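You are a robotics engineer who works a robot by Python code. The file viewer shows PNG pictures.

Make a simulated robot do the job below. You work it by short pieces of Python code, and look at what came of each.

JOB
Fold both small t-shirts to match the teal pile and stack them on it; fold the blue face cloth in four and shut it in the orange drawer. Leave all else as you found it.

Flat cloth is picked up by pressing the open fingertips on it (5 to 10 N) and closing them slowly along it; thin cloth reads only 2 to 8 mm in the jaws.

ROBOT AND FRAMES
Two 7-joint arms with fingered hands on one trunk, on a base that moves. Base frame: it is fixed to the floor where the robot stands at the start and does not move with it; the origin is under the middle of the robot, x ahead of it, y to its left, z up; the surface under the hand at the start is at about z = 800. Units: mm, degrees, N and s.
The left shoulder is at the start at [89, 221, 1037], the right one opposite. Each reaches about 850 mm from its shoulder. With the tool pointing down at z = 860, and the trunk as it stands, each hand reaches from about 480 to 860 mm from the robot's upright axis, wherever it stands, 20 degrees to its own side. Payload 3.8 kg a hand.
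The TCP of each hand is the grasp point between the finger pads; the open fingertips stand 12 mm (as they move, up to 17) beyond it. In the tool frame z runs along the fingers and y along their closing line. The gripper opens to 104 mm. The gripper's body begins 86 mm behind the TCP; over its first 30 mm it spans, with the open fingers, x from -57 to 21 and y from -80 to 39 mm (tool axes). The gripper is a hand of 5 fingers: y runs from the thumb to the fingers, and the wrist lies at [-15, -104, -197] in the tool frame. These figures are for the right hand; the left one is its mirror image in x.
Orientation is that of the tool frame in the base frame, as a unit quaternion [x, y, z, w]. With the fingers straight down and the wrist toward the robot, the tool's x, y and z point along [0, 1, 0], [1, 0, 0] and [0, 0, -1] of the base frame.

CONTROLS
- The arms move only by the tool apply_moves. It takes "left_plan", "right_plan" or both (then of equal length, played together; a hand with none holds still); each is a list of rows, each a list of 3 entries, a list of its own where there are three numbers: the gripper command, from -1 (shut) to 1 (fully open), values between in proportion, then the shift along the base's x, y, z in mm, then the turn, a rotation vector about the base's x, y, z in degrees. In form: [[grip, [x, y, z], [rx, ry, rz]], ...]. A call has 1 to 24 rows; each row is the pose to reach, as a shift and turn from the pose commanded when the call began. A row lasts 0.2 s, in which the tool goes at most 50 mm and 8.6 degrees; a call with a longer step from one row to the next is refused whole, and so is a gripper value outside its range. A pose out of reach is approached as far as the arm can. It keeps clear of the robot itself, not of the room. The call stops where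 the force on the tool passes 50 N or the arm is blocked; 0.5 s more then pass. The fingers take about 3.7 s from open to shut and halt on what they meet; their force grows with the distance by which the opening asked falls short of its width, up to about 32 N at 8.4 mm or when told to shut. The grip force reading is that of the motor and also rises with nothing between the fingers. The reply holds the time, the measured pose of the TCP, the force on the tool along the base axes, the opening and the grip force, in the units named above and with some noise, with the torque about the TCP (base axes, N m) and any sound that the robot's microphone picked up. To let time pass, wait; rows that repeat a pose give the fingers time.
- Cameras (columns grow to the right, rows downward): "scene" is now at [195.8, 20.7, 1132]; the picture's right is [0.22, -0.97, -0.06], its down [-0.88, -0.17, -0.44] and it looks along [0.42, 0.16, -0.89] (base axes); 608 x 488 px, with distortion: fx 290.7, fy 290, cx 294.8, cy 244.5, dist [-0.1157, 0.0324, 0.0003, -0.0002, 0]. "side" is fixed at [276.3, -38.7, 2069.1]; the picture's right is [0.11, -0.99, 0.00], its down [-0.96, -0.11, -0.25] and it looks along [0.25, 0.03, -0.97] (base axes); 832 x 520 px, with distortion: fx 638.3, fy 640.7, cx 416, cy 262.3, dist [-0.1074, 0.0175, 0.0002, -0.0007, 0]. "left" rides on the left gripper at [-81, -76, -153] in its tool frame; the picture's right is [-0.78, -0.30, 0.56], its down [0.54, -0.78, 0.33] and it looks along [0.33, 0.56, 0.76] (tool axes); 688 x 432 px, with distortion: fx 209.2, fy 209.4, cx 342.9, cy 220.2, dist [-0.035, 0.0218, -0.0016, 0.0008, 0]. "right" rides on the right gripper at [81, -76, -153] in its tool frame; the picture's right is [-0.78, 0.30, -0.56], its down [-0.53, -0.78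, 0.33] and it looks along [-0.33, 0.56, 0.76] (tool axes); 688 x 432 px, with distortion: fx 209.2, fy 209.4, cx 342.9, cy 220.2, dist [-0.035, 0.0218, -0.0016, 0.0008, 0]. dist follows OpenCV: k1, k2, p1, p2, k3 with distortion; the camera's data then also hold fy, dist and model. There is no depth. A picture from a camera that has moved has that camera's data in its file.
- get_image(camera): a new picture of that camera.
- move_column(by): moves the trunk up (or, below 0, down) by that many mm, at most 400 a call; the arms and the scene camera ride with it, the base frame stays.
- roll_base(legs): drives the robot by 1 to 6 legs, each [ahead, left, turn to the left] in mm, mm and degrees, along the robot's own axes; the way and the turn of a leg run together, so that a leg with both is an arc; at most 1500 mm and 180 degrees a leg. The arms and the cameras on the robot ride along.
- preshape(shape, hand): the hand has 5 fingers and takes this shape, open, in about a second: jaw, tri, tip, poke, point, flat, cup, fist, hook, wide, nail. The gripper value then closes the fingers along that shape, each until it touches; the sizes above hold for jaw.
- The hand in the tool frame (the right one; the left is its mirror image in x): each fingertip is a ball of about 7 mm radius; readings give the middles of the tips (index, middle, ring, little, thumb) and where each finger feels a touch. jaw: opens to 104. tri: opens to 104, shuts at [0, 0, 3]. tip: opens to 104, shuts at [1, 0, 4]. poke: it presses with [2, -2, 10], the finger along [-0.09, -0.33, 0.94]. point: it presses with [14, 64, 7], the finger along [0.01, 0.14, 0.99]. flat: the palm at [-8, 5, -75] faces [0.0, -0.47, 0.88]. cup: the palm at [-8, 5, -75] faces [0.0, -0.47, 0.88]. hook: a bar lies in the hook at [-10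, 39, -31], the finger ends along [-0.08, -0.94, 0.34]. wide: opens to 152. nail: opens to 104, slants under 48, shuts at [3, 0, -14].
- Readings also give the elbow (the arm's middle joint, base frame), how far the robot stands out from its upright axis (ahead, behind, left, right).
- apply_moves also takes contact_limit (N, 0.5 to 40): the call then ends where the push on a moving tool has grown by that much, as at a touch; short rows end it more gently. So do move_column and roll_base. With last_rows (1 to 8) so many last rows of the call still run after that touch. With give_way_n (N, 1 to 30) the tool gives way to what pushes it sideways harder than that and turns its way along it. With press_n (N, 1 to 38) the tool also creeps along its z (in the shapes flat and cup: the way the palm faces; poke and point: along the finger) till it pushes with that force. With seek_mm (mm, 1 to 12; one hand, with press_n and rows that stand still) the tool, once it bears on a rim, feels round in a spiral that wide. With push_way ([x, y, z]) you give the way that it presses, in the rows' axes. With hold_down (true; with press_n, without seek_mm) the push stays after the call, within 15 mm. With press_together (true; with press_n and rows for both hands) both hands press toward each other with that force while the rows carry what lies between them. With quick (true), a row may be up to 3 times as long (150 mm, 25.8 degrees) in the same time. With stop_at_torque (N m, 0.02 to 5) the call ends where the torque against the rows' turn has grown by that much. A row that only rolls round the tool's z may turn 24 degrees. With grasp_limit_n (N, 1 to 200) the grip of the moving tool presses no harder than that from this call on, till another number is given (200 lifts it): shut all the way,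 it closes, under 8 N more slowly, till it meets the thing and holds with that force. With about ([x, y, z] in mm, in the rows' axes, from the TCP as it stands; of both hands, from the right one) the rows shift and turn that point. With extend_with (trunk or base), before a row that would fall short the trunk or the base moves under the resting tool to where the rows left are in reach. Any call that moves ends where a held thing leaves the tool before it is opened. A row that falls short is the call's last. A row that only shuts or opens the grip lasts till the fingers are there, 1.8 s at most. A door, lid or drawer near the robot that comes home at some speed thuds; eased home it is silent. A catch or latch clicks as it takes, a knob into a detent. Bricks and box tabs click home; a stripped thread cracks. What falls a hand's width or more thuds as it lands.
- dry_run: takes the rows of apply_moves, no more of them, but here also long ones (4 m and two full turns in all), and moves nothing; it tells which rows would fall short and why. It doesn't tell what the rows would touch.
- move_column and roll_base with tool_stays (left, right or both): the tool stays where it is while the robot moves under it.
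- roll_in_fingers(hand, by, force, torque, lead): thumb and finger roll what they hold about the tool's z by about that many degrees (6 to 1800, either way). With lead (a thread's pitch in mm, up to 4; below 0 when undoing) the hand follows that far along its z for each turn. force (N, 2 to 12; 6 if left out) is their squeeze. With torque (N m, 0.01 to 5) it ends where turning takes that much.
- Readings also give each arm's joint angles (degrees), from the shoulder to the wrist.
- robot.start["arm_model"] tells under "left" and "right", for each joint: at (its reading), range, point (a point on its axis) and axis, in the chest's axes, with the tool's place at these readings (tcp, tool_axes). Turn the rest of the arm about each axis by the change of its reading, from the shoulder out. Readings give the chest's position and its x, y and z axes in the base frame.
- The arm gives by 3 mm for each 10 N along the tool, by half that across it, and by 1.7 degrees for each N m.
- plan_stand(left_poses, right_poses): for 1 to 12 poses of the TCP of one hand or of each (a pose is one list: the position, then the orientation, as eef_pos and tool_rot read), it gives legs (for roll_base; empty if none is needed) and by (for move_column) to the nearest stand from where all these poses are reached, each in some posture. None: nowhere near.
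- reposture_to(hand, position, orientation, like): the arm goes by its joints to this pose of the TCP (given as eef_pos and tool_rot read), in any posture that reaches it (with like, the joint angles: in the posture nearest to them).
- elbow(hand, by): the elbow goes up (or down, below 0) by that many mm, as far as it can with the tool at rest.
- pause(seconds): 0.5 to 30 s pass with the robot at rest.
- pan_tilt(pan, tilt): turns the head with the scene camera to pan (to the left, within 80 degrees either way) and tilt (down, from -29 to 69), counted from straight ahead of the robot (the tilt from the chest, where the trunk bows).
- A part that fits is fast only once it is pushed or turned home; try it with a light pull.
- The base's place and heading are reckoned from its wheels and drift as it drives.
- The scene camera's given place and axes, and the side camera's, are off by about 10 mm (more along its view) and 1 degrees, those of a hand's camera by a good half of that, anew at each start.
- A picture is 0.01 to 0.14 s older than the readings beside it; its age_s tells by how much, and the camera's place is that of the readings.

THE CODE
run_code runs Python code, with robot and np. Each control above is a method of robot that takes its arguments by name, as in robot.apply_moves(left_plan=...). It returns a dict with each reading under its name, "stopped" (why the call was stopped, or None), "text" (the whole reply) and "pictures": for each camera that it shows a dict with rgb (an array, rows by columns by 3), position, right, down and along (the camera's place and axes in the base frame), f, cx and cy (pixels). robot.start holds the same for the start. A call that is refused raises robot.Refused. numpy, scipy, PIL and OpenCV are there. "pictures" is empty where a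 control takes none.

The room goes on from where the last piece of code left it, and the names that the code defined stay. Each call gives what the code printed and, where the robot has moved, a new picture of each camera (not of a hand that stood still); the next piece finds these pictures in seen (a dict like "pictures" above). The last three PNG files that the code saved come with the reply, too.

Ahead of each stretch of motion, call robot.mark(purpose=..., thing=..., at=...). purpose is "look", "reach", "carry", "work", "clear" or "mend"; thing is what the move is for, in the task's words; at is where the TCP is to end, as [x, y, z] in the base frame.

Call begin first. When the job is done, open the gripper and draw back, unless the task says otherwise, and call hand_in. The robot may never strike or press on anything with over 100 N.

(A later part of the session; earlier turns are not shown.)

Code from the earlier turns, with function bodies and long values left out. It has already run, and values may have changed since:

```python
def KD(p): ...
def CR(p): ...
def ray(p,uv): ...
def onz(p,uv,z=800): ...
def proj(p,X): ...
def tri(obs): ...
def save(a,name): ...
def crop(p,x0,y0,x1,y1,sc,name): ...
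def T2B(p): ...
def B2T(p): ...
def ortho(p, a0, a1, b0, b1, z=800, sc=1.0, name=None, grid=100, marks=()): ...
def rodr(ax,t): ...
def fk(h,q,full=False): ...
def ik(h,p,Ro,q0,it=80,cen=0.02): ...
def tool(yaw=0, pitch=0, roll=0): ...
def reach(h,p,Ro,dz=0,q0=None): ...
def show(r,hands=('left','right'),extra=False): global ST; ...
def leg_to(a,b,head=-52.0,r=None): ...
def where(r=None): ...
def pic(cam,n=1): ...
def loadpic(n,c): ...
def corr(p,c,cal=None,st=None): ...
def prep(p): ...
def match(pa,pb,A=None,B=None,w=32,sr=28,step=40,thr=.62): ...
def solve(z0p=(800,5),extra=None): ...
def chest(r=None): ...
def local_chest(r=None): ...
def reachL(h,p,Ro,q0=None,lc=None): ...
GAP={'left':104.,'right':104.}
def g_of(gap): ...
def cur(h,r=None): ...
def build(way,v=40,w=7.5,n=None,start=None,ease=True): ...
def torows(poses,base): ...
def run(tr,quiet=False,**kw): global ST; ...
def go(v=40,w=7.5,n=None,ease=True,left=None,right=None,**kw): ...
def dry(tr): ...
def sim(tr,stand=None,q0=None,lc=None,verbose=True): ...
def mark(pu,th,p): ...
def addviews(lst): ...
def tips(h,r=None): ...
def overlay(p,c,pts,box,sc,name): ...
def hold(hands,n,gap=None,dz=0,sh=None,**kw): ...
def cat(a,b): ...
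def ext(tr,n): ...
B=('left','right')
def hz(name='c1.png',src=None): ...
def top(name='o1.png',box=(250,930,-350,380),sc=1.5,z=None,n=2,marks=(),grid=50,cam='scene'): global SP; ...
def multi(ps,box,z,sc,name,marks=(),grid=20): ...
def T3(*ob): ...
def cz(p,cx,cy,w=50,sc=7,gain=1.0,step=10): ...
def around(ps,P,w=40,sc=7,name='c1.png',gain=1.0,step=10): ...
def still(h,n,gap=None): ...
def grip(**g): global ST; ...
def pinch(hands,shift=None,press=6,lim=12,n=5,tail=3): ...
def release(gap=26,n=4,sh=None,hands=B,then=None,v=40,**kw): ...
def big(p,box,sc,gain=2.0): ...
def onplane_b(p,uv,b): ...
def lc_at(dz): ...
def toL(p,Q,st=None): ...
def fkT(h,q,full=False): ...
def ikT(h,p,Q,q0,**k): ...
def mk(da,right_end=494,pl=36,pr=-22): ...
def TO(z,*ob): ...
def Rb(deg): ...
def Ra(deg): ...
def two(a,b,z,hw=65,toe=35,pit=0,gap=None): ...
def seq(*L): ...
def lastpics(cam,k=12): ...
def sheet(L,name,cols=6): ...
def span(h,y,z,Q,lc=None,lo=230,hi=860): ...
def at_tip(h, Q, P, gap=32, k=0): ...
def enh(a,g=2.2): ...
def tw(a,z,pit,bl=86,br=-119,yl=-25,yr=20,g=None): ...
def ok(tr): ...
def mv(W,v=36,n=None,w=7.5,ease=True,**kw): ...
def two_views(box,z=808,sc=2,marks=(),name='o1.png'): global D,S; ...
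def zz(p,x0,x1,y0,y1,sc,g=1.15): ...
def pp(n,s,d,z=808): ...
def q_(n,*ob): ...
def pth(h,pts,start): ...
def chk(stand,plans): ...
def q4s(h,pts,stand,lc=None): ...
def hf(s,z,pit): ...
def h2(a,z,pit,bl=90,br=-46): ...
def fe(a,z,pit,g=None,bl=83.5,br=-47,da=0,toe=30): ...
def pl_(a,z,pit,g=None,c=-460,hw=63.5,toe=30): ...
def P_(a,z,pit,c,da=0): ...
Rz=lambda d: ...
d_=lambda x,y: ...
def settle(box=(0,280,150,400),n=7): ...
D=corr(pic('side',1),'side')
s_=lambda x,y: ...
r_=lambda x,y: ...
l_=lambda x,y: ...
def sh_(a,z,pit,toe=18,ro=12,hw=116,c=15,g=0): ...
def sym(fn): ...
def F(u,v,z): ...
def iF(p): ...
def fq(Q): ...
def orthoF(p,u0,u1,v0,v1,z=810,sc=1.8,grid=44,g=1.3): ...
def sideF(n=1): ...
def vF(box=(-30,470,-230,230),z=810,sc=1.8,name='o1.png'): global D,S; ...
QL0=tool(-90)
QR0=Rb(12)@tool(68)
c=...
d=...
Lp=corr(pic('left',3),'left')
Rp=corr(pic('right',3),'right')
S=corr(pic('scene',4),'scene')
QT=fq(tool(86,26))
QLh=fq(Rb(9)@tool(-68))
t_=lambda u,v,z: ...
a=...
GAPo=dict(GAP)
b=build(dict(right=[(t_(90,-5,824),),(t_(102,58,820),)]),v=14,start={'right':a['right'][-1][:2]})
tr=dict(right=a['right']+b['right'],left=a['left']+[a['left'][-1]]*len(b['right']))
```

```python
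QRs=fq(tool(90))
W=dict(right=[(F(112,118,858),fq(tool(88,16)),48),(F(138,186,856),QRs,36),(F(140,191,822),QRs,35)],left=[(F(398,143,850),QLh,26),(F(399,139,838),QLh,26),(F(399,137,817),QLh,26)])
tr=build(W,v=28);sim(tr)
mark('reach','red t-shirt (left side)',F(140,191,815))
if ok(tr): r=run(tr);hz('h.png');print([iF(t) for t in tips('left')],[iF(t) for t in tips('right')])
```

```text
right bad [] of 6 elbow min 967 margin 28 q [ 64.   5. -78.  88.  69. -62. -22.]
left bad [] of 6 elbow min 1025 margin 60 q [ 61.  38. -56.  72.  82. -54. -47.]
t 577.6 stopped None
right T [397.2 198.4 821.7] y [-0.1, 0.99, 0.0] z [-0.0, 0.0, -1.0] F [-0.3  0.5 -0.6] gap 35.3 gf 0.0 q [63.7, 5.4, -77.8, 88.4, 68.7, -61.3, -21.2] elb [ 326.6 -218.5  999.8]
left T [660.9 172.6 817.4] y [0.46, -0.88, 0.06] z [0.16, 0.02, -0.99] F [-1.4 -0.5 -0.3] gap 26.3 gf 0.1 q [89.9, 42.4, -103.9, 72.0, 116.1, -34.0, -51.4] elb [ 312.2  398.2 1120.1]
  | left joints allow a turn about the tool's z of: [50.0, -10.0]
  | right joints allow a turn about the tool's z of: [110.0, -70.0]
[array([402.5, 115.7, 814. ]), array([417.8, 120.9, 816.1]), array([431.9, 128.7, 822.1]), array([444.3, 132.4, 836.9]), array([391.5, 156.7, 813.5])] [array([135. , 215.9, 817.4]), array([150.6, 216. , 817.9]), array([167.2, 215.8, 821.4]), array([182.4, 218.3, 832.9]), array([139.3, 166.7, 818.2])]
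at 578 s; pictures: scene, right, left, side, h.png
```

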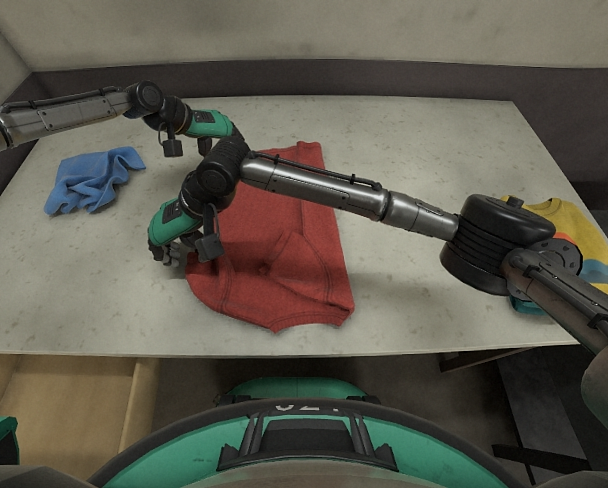

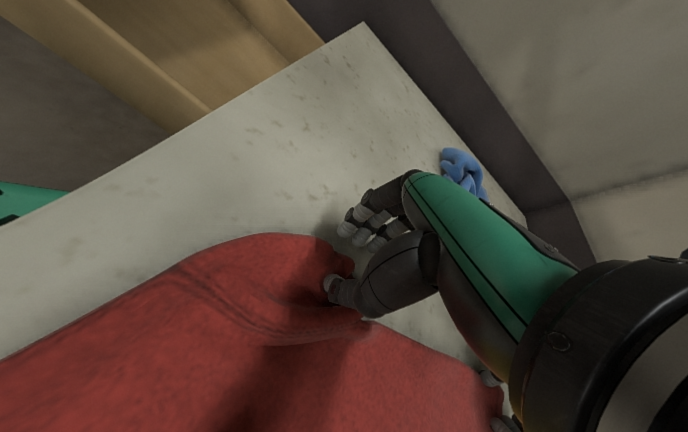

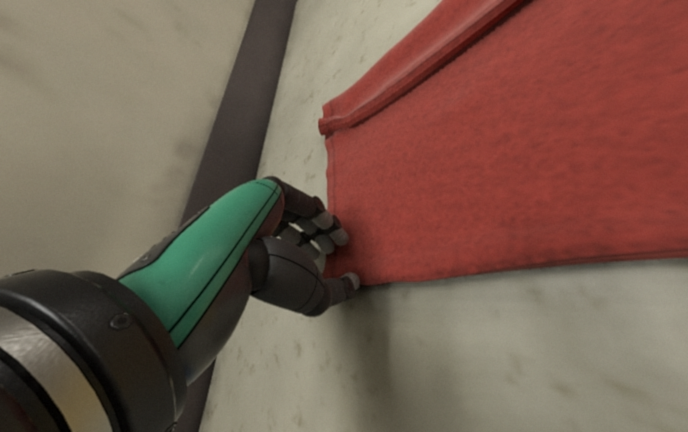

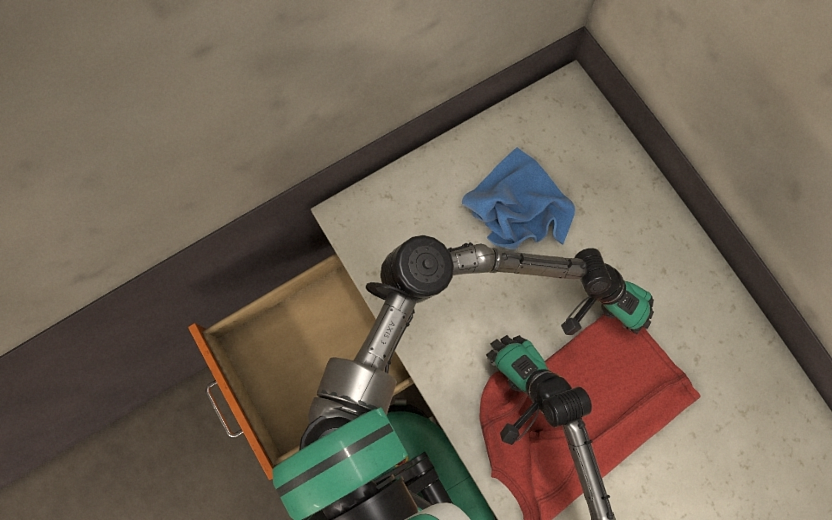

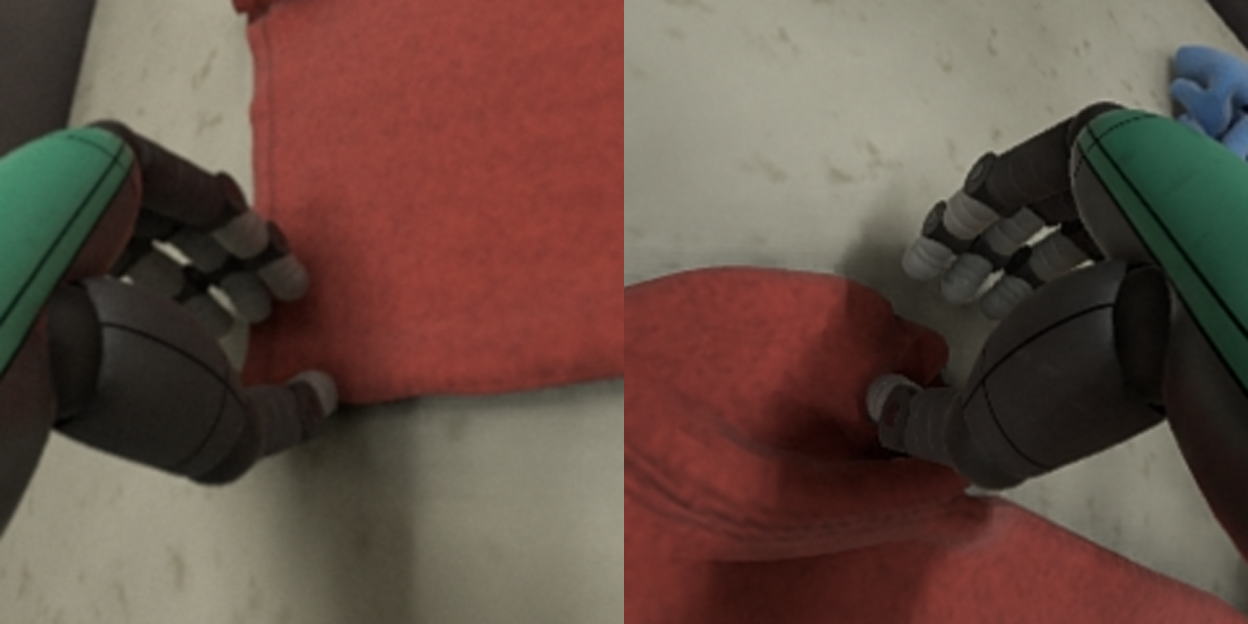

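```python
mark('work','red t-shirt (left side)',F(110,-20,845))
r=mv(dict(right=[(F(142,190,817),)],left=[(F(401,137,815),)]),n=1,ease=False,quiet=True)
r=pinch(B,shift={'left':8,'right':-4},press=6,lim=14);print(iF(cur('left')[0]),iF(cur('right')[0]))
QL0=Rb(12)@tool(-68);QR0=tool(90)
if not r['stopped'] and min(r['left_finger_gap'],r['right_finger_gap'])>2:
    r=mv(dict(right=[(F(128,192,832),fq(tool(94))),(F(112,186,866),fq(Ra(6)@QR0)),(F(110,105,905),fq(Ra(18)@QR0)),(F(110,14,858),fq(Ra(32)@QR0))],
          left=[(F(407,131,822),fq(QL0)),(F(408,128,832),fq(Ra(5)@QL0)),(F(409,112,846),fq(Ra(16)@QL0)),(F(409,76,831),fq(Ra(32)@QL0))]),v=19)
vF(box=(-30,470,-140,230),z=814)
```

```text
pressed [('left', array([662.5, 173.7, 815.2]), 6.9), ('right', array([399.1, 198.1, 811.5]), 8.2)]
t 581.3 stopped None
left T [667.8 165.7 814.5] y [0.47, -0.88, 0.06] z [0.16, 0.01, -0.99] F [-1.3  0.5  6.5] gap 8.4 gf 13.8 q [88.5, 40.5, -102.5, 69.2, 116.7, -34.1, -52.4] elb [ 317.4  390.2 1113.9]
right T [399.3 193.5 812.2] y [-0.1, 0.99, -0.0] z [0.0, 0.0, -1.0] F [-0.9 -0.4  5. ] gap 0.0 gf 14.0 q [62.9, 6.0, -78.1, 87.9, 68.4, -60.5, -22.5] elb [ 324.4 -221.7  996. ]
  | left_mean force: [-0.72, 1.76, 6.06]
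  | right_mean force: [-0.54, -0.35, 6.42]
  | left joints allow a turn about the tool's z of: [40.0, -10.0]
  | right joints allow a turn about the tool's z of: [110.0, -70.0]
[405.1 129.2 814.5] [141.2 185.8 812.2]
at 582 s; pictures: scene, right, left, side, o1.png
```

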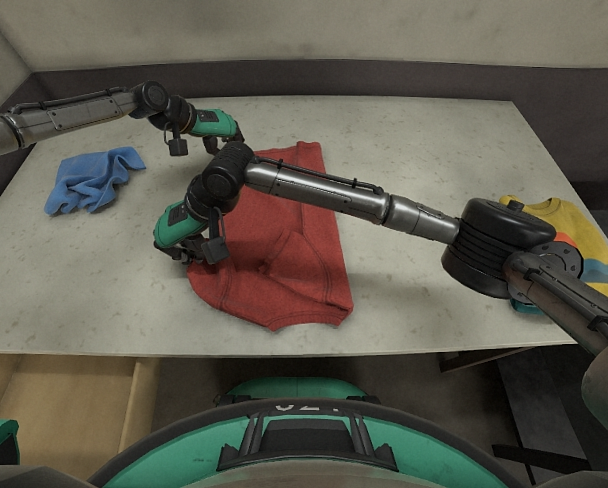

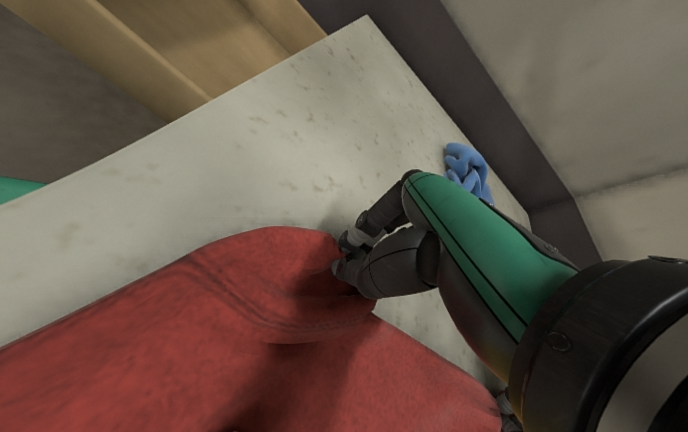

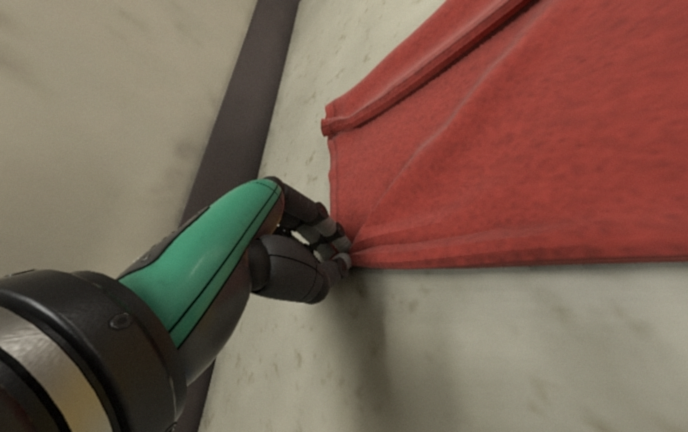

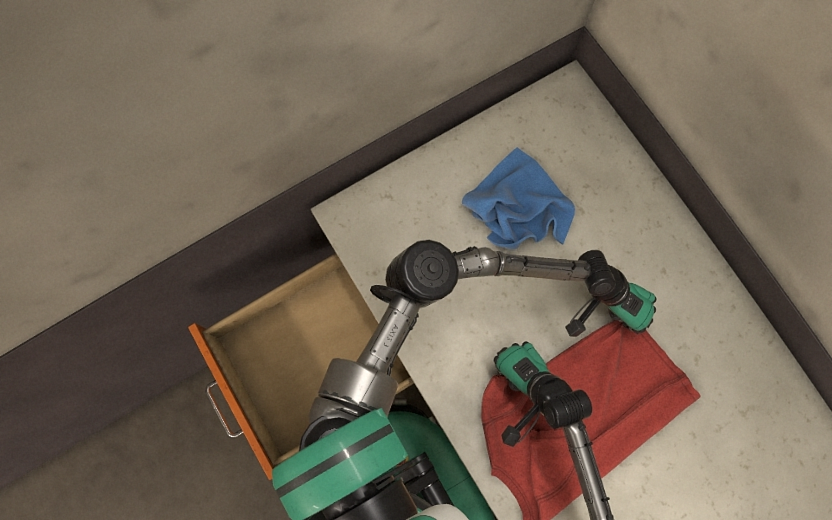

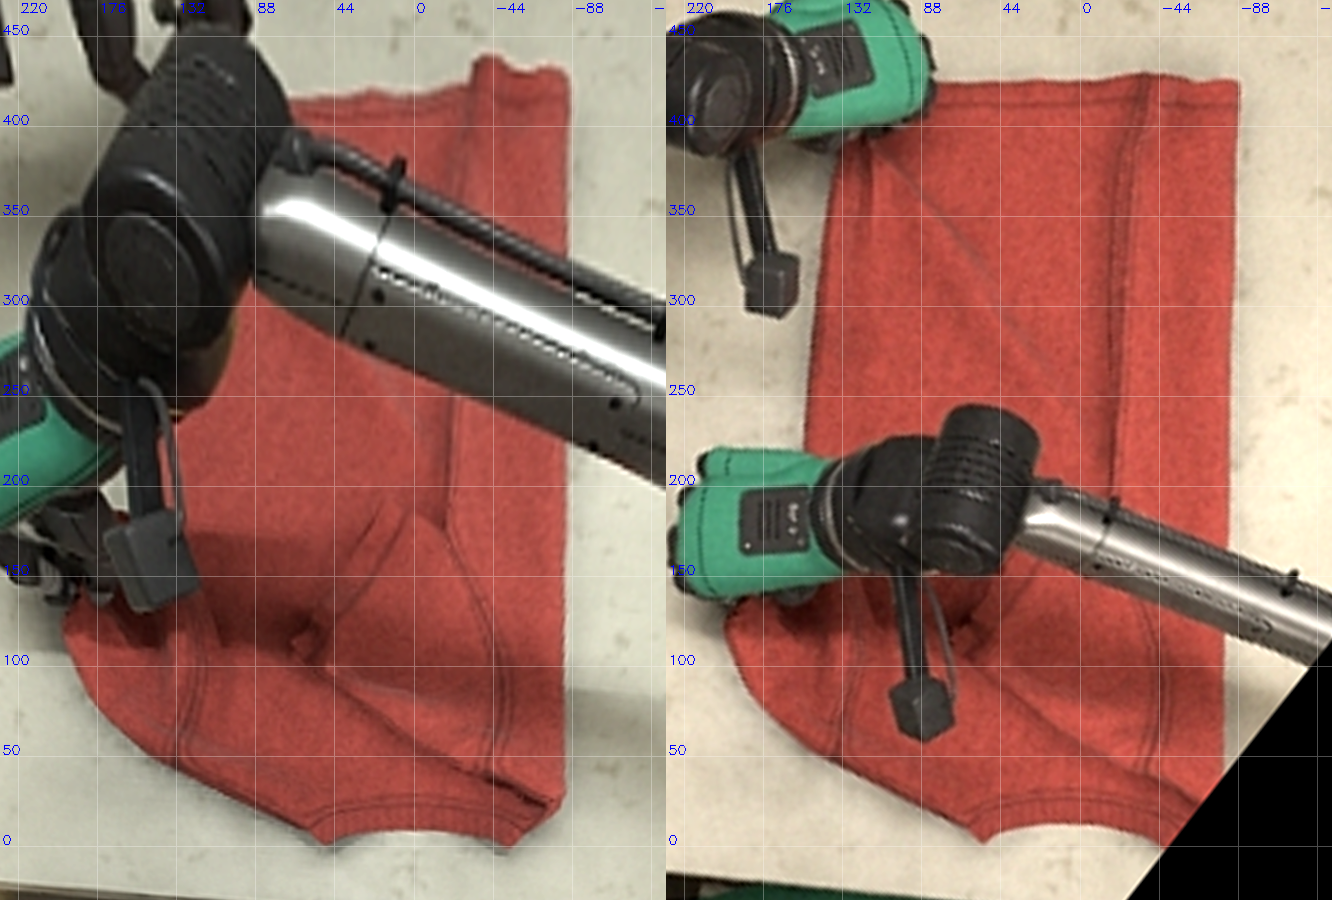

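```python
r=mv(dict(right=[(F(132,190,826),fq(tool(93))),(F(120,190,845),fq(Ra(3)@tool(92)))],left=[(F(406,130,819),fq(QL0)),(F(407,130,826),fq(Ra(2)@QL0))]),v=14)
hz('h.png')
```

```text
t 582.8 stopped None
right T [378.4 195.6 842.2] y [-0.14, 0.99, 0.05] z [-0.0, 0.05, -1.0] F [-0.   0.8 -1.2] gap 0.0 gf 14.2 q [63.0, 7.9, -76.4, 94.6, 69.4, -61.6, -20.8] elb [ 325.4 -231.4  996.9]
left T [669.  167.  821.9] y [0.46, -0.88, 0.04] z [0.2, 0.06, -0.98] F [-1.7 -0.4 -0.3] gap 4.5 gf 6.4 q [91.5, 41.3, -105.7, 73.0, 111.2, -31.7, -47.2] elb [ 316.4  393.6 1125.1]
  | left joints allow a turn about the tool's z of: [50.0, -10.0]
  | right joints allow a turn about the tool's z of: [110.0, -80.0]
at 583 s; pictures: scene, right, left, side, h.png
```

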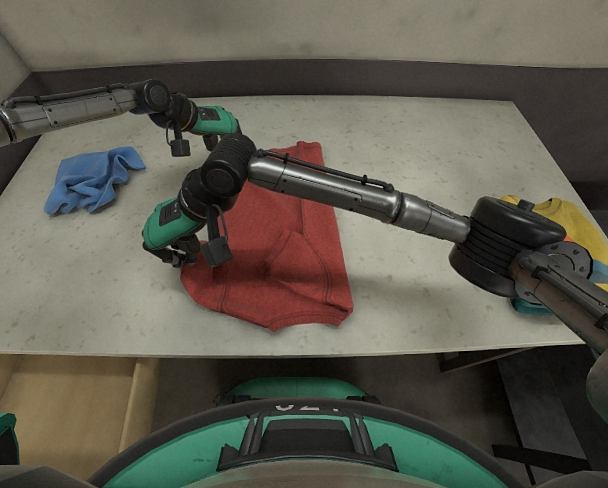

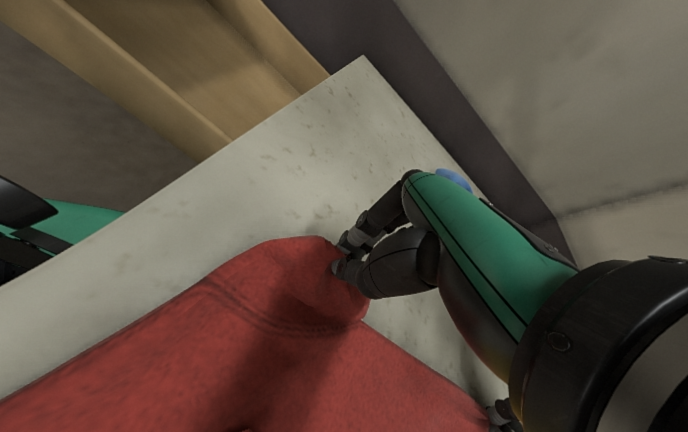

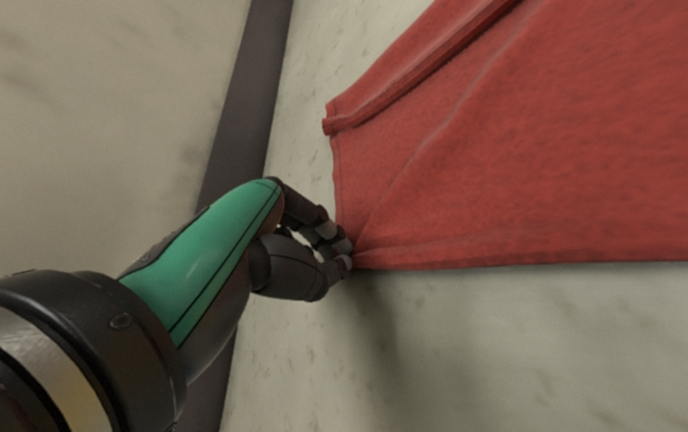

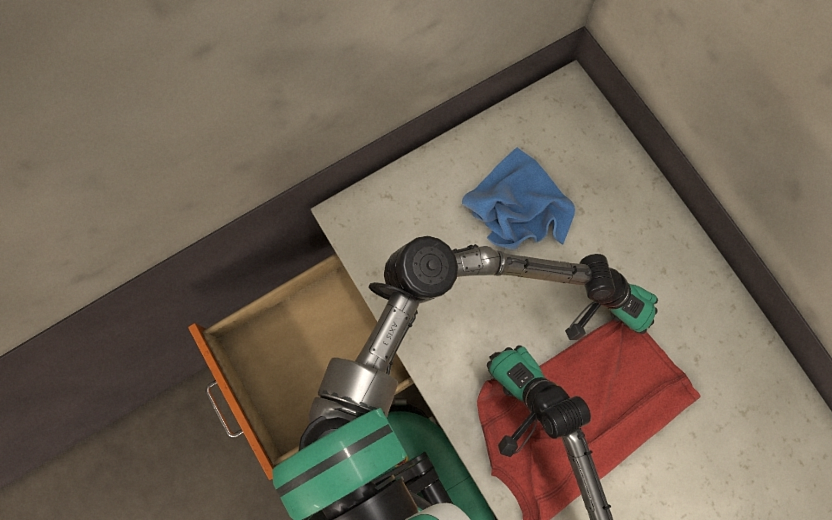

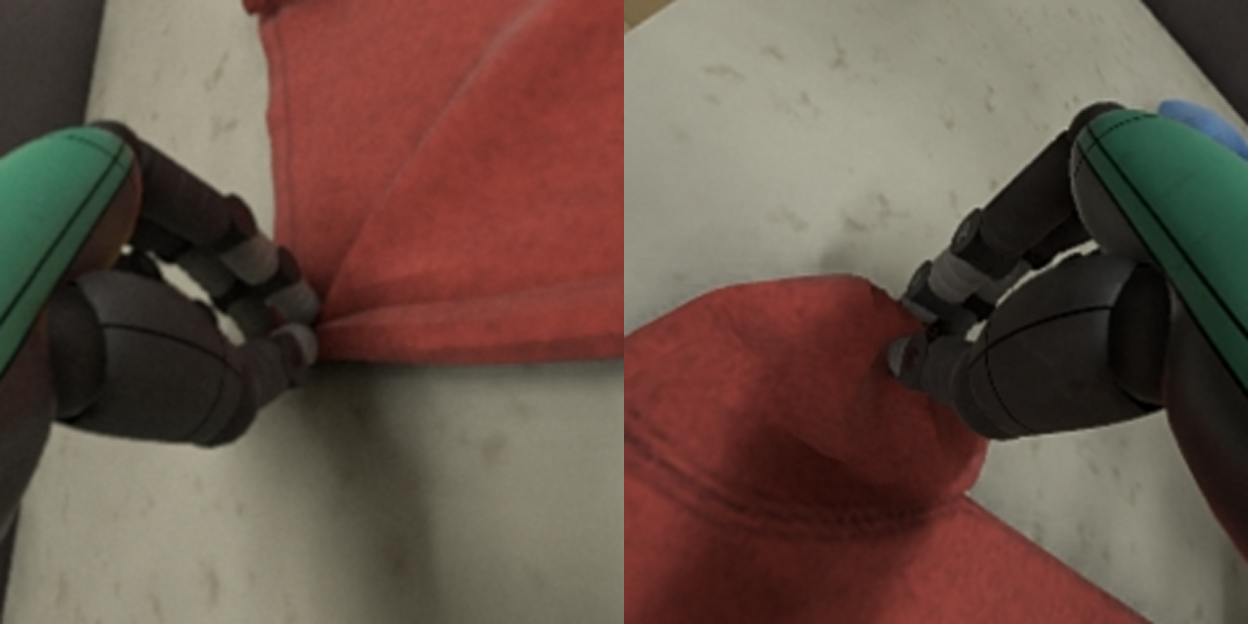

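```python
r=mv(dict(right=[(F(112,172,876),fq(Ra(8)@QR0)),(F(110,100,900),fq(Ra(18)@QR0)),(F(110,18,858),fq(Ra(32)@QR0))],
          left=[(F(408,127,834),fq(Ra(6)@QL0)),(F(409,110,847),fq(Ra(17)@QL0)),(F(409,76,833),fq(Ra(32)@QL0))]),v=19,grasp_limit_n=14)
vF(box=(-30,470,-140,200),z=814)
```

```text
t 586.0 stopped None
right T [386.4  23.1 858.1] y [-0.09, 0.84, 0.53] z [-0.06, 0.53, -0.85] F [-0.   1.8 -0.5] gap 0.0 gf 13.8 q [36.2, 45.4, -52.4, 112.6, 108.9, -49.7, -66.6] elb [ 201.8 -411.2  972.9]
left T [677.3 113.4 833.3] y [0.46, -0.78, -0.42] z [0.15, 0.54, -0.83] F [-1.8 -0.9 -0.4] gap 1.4 gf 6.4 q [102.9, 15.6, -121.5, 63.1, 91.7, -48.5, -20.2] elb [ 368.5  276.8 1169.9]
  | left joints allow a turn about the tool's z of: [30.0, -120.0]
  | right joints allow a turn about the tool's z of: [30.0, -150.0]
at 586 s; pictures: scene, right, left, side, o1.png
```

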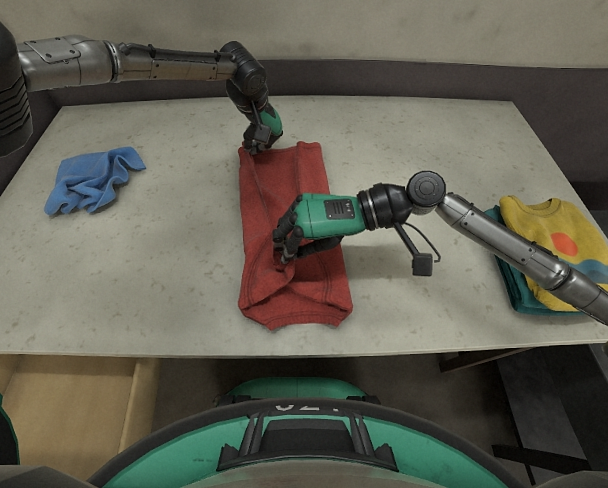

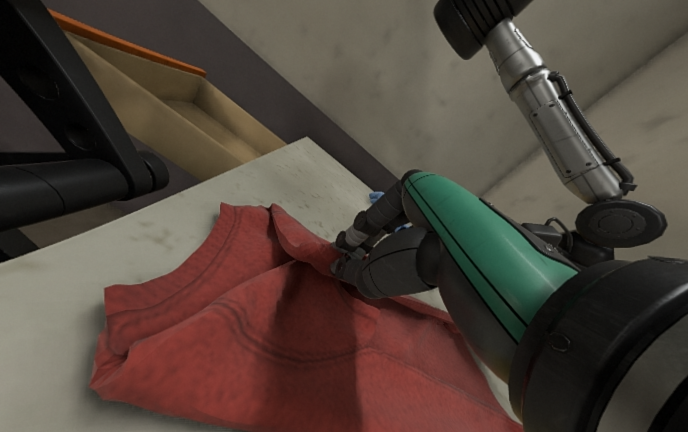

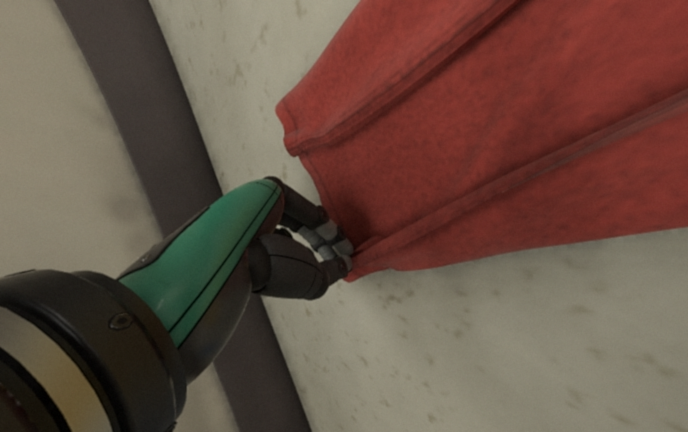

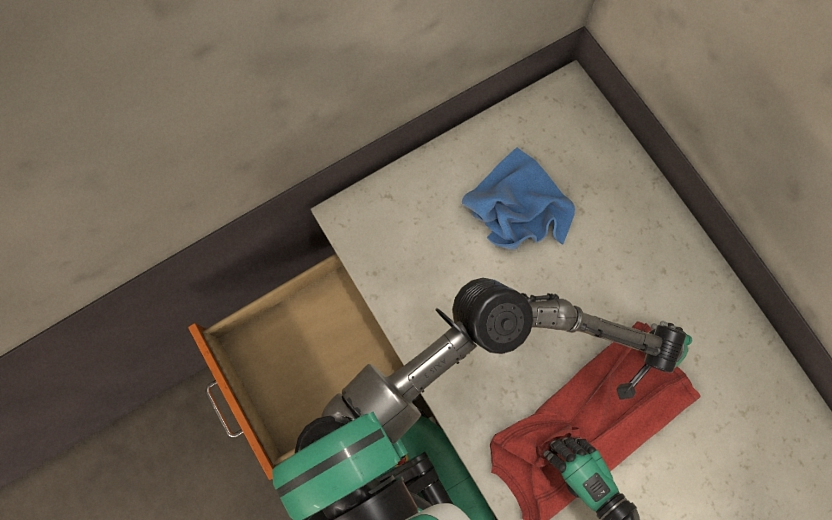

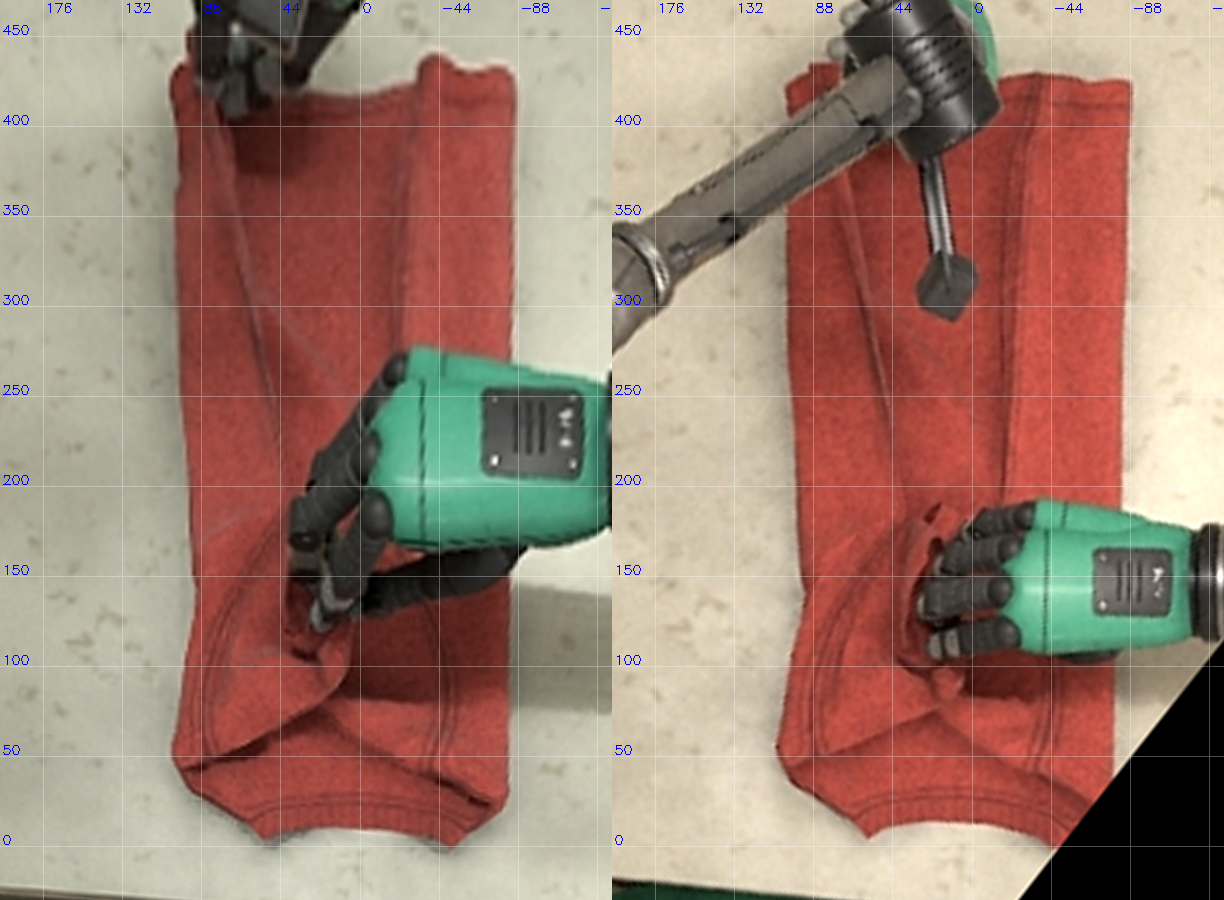

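```python
a=build(dict(right=[(F(102,0,850),fq(Ra(33)@QR0)),(F(98,-12,840),fq(Ra(33)@QR0))],left=[(F(407,62,833),fq(Ra(32)@QL0)),(F(405,50,826),fq(Ra(29)@QL0))]),n=5,ease=False)
b={h:[] for h in B}
for i in range(4):
    k=(i+1)/4
    b['right'].append((F(98-2*k,-12-8*k,840-3*k),fq(Ra(33-12*k)@QR0),21*k));b['left'].append((F(405-k,50-7*k,826),fq(Ra(29-15*k)@QL0),22*k))
GAPo=dict(GAP);GAP.update(right=21,left=22)
c=build(dict(right=[(F(95,-48,834),fq(Ra(8)@QR0),22),(F(96,-88,833),fq(Ra(-2)@QR0),24)],left=[(F(403,24,825),fq(Ra(0)@QL0),24),(F(402,4,827),fq(Ra(-6)@QL0),26)]),v=13,start={h:b[h][-1][:2] for h in B})
GAP.update(right=24,left=26)
d=build(dict(right=[(F(110,-112,872),fq(QR0),28),(F(290,-150,905),fq(Rb(4)@tool(50)),38)],left=[(F(392,14,868),fq(QL0),30),(F(340,160,905),fq(Rb(6)@tool(-45)),38)]),v=36,start={h:c[h][-1][:2] for h in B});GAP.update(GAPo)
tr=cat(cat(a,b),cat(c,d));sim(tr);print(len(tr['left']))
if ok(tr):
    mark('clear','red t-shirt',F(290,-150,905));r=run(tr);vF(box=(-30,470,-160,160),z=814,sc=2)
```

```text
right bad [] of 24 elbow min 930 margin 22 q [ 60.  46. -51.  99.  74. -63. -17.]
left bad [] of 24 elbow min 1019 margin 40 q [ 62.  56. -56. 103.  67. -56.   1.]
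24
t 591.4 stopped None
right T [ 583.8 -124.3  905.1] y [0.55, 0.83, 0.05] z [0.07, 0.01, -1.0] F [ 0.2  0.4 -0.8] gap 35.8 gf 0.1 q [61.7, 47.1, -54.0, 98.6, 76.0, -61.9, -17.0] elb [ 265.3 -417.8 1045.8]
left T [599.4 189.3 903.9] y [0.78, -0.63, 0.07] z [0.11, 0.02, -0.99] F [-0.7 -0.6 -0.5] gap 37.5 gf 0.1 q [114.0, 57.1, -121.1, 103.1, 83.3, -31.0, 10.3] elb [ 256.9  454.  1195. ]
  | left joints allow a turn about the tool's z of: [0.0, 0.0]
  | right joints allow a turn about the tool's z of: [180.0, -150.0]
at 591 s; pictures: scene, right, left, side, o1.png
```

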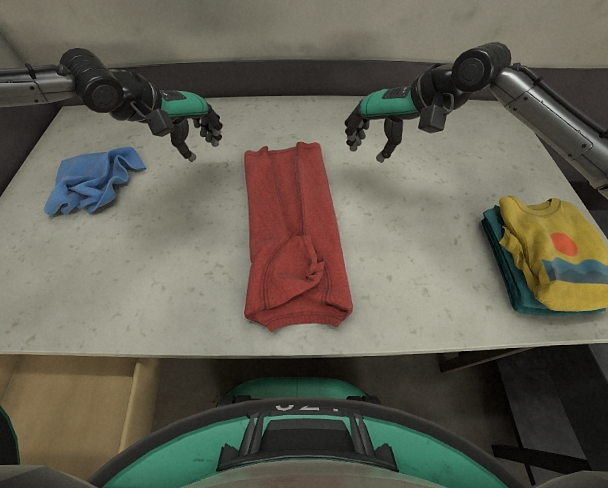

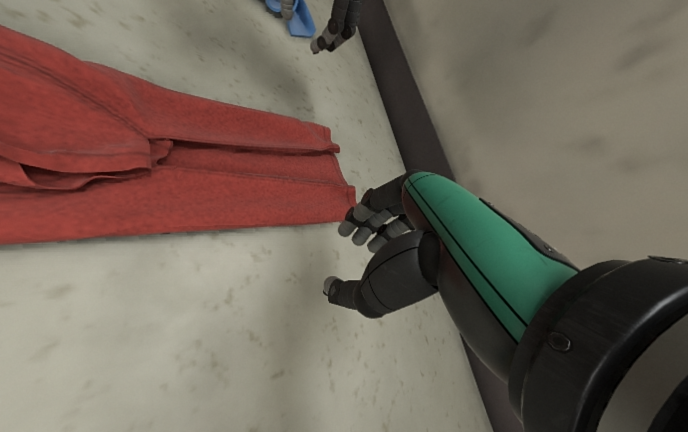

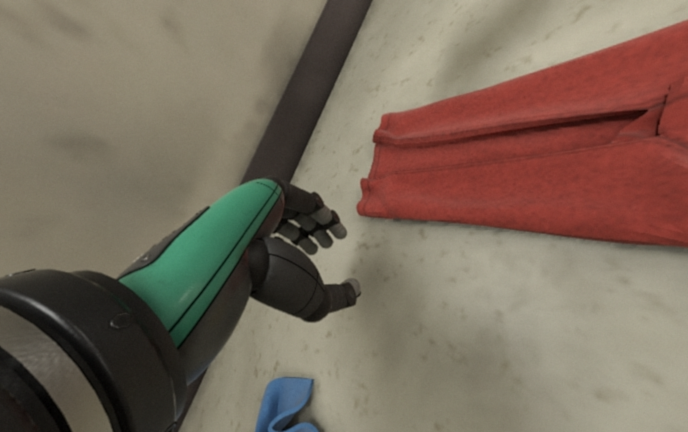

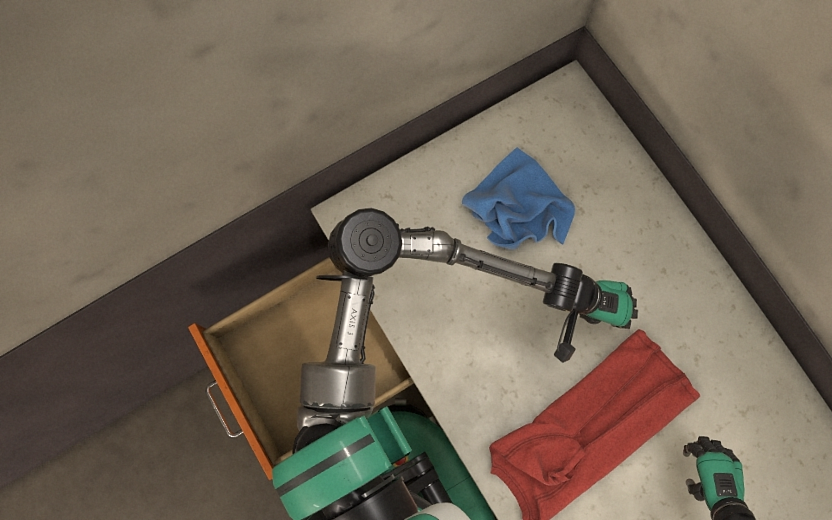

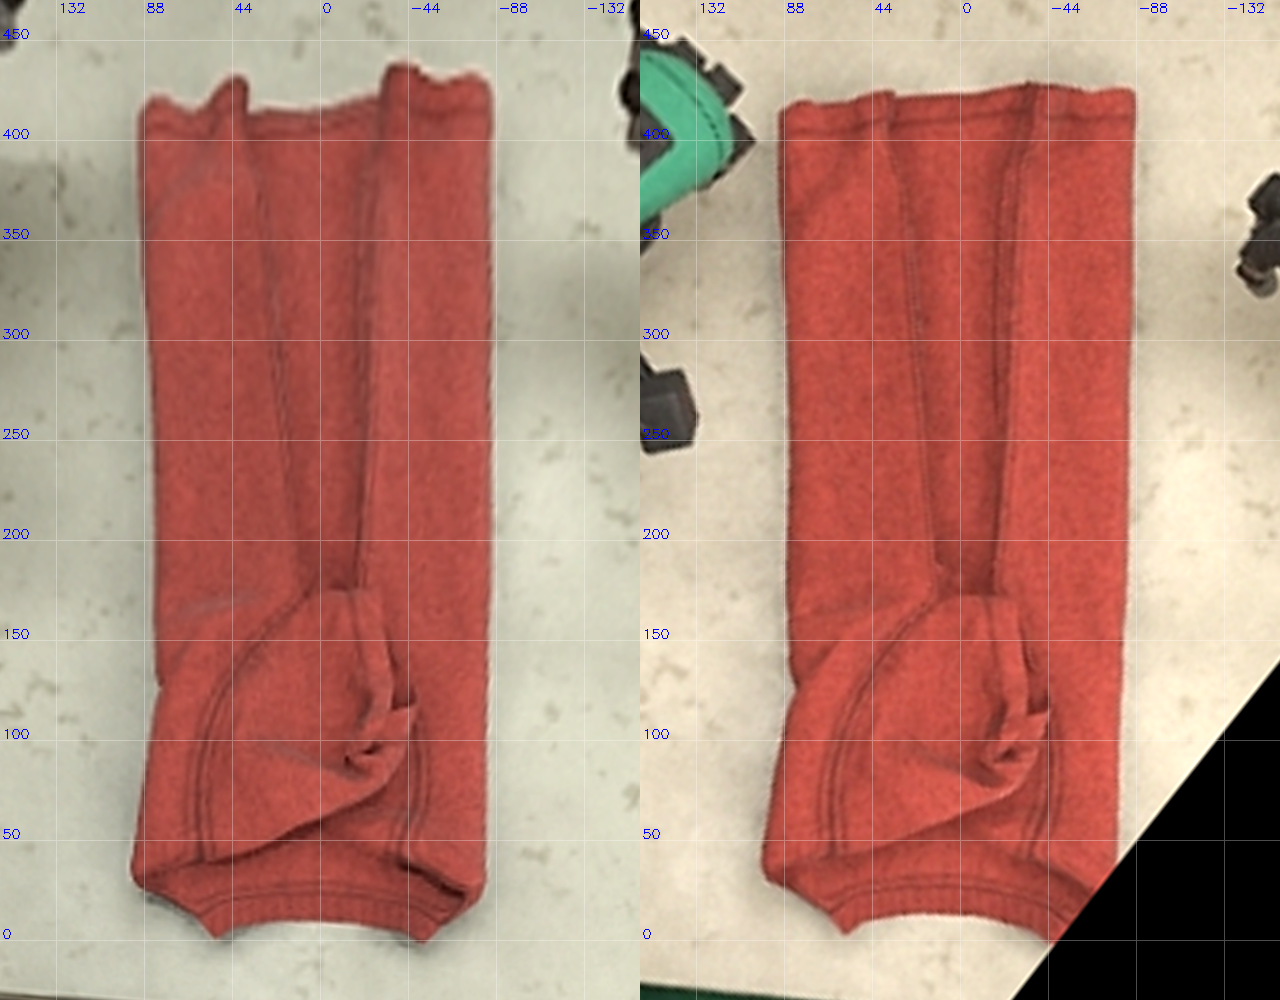

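```python
def hf(u,z,pit,g=None,du=2,toe=32,vl=63,vr=-59): return dict(left=(F(u-du,vl,z),fq(Rb(pit)@tool(-toe)),g),right=(F(u+du,vr,z),fq(Rb(pit)@tool(toe)),g))
W=seq(hf(405,862,0,40,vl=75,vr=-72),hf(409,822,-3,40),hf(395,815,-8,0),hf(385,850,-4),hf(340,915,6),hf(295,940,16))
tr=build(W,v=26);q1=sim(tr);print(ok(tr))
for back in (130,150,170):
    st=(35-back,0-back*.108,0);print(back)
    start={h:(hf(295-back,940,16)[h][0],hf(295,940,16)[h][1]) for h in B}
    t2=build(seq(hf(110,895,34),hf(80,856,44),hf(60,850,44),hf(40,870,30,vl=100,vr=-100),hf(200,900,0),hf(203,820,-10),hf(188,818,-22),hf(180,900,-20),hf(150,1080,20)),v=26,start=start);sim(t2,stand=st,q0=q1)
```

```text
left bad [] of 17 elbow min 1048 margin 23 q [ 70.  50. -69. 121.  34. -65.  44.]
right bad [] of 17 elbow min 1040 margin 32 q [ 64.  40. -62. 112.  40. -61.  26.]
True
130
left bad [(8, 4)] of 33 elbow min 955 margin 0 q [ 92.  52. -69. 125.  51. -74.  45.]
right bad [] of 33 elbow min 968 margin 5 q [ 88.  44. -66. 117.  55. -67.  32.]
150
left bad [] of 33 elbow min 957 margin 2 q [ 90.  50. -68. 121.  51. -73.  42.]
right bad [] of 33 elbow min 963 margin 9 q [ 88.  42. -66. 113.  55. -66.  29.]
170
left bad [] of 33 elbow min 959 margin 6 q [ 89.  48. -67. 117.  50. -72.  39.]
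right bad [] of 33 elbow min 959 margin 13 q [ 88.  39. -66. 108.  55. -65.  26.]
at 591 s; pictures: scene, side
```

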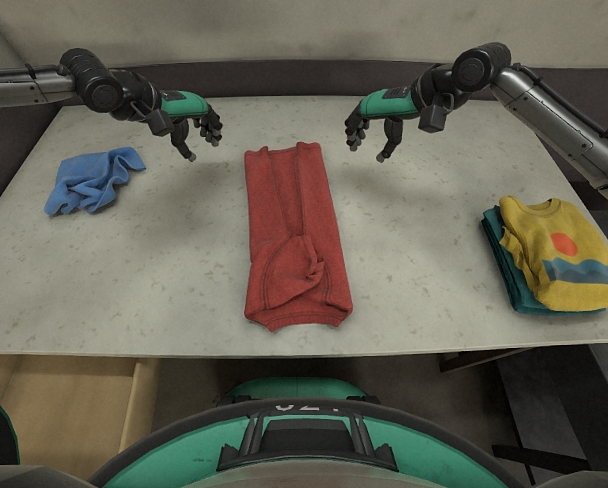

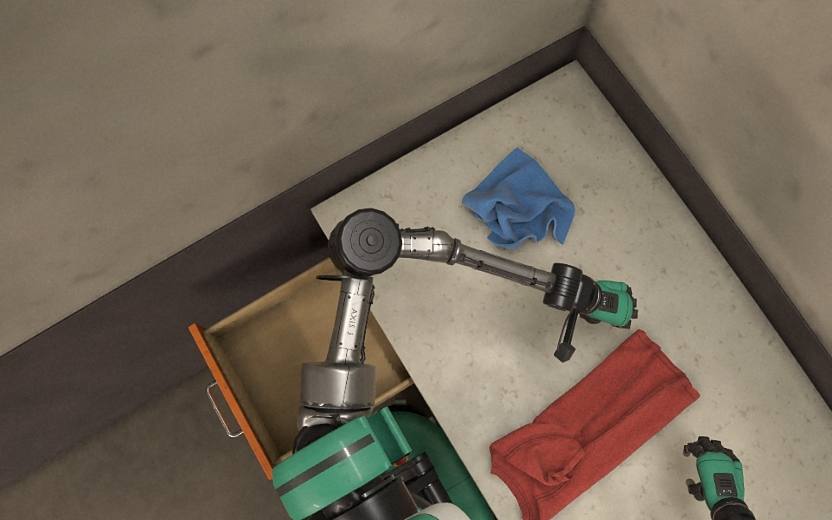

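```python
mark('reach','red t-shirt (hem)',F(411,-59,815))
r=mv(seq(hf(398,868,0,40,vl=85,vr=-80),hf(408,845,-2,40),hf(409,822,-3,40)),v=28)
hz('h.png');print([iF(t) for t in tips('left')],[iF(t) for t in tips('right')])
```

```text
t 593.5 stopped None
left T [677.1  99.3 822.4] y [0.9, -0.44, -0.05] z [-0.05, -0.0, -1.0] F [-0.4 -0.2  0. ] gap 40.0 gf 0.0 q [100.2, 27.1, -118.7, 70.8, 89.0, -32.1, 24.4] elb [ 353.2  331.9 1157. ]
right T [693.9 -20.9 820.7] y [0.79, 0.62, -0.05] z [-0.05, -0.01, -1.0] F [ 0.8 -0.3 -0.2] gap 37.5 gf 0.1 q [70.1, 12.3, -60.9, 53.1, 60.0, -56.4, -5.3] elb [ 344.5 -257.8 1037. ]
  | left joints allow a turn about the tool's z of: [0.0, -100.0]
  | right joints allow a turn about the tool's z of: [80.0, -30.0]
[array([426.3,  43.1, 816.6]), array([435.4,  57.9, 817.4]), array([445.4,  71.4, 820.5]), array([456. ,  82.6, 832.6]), array([383. ,  77. , 820.9])] [array([430.2, -39.6, 815.9]), array([439.2, -55. , 815.5]), array([448.8, -68.5, 818.4]), array([459.6, -80.3, 830.1]), array([387.6, -73.5, 818.9])]
at 593 s; pictures: scene, right, left, side, h.png
```

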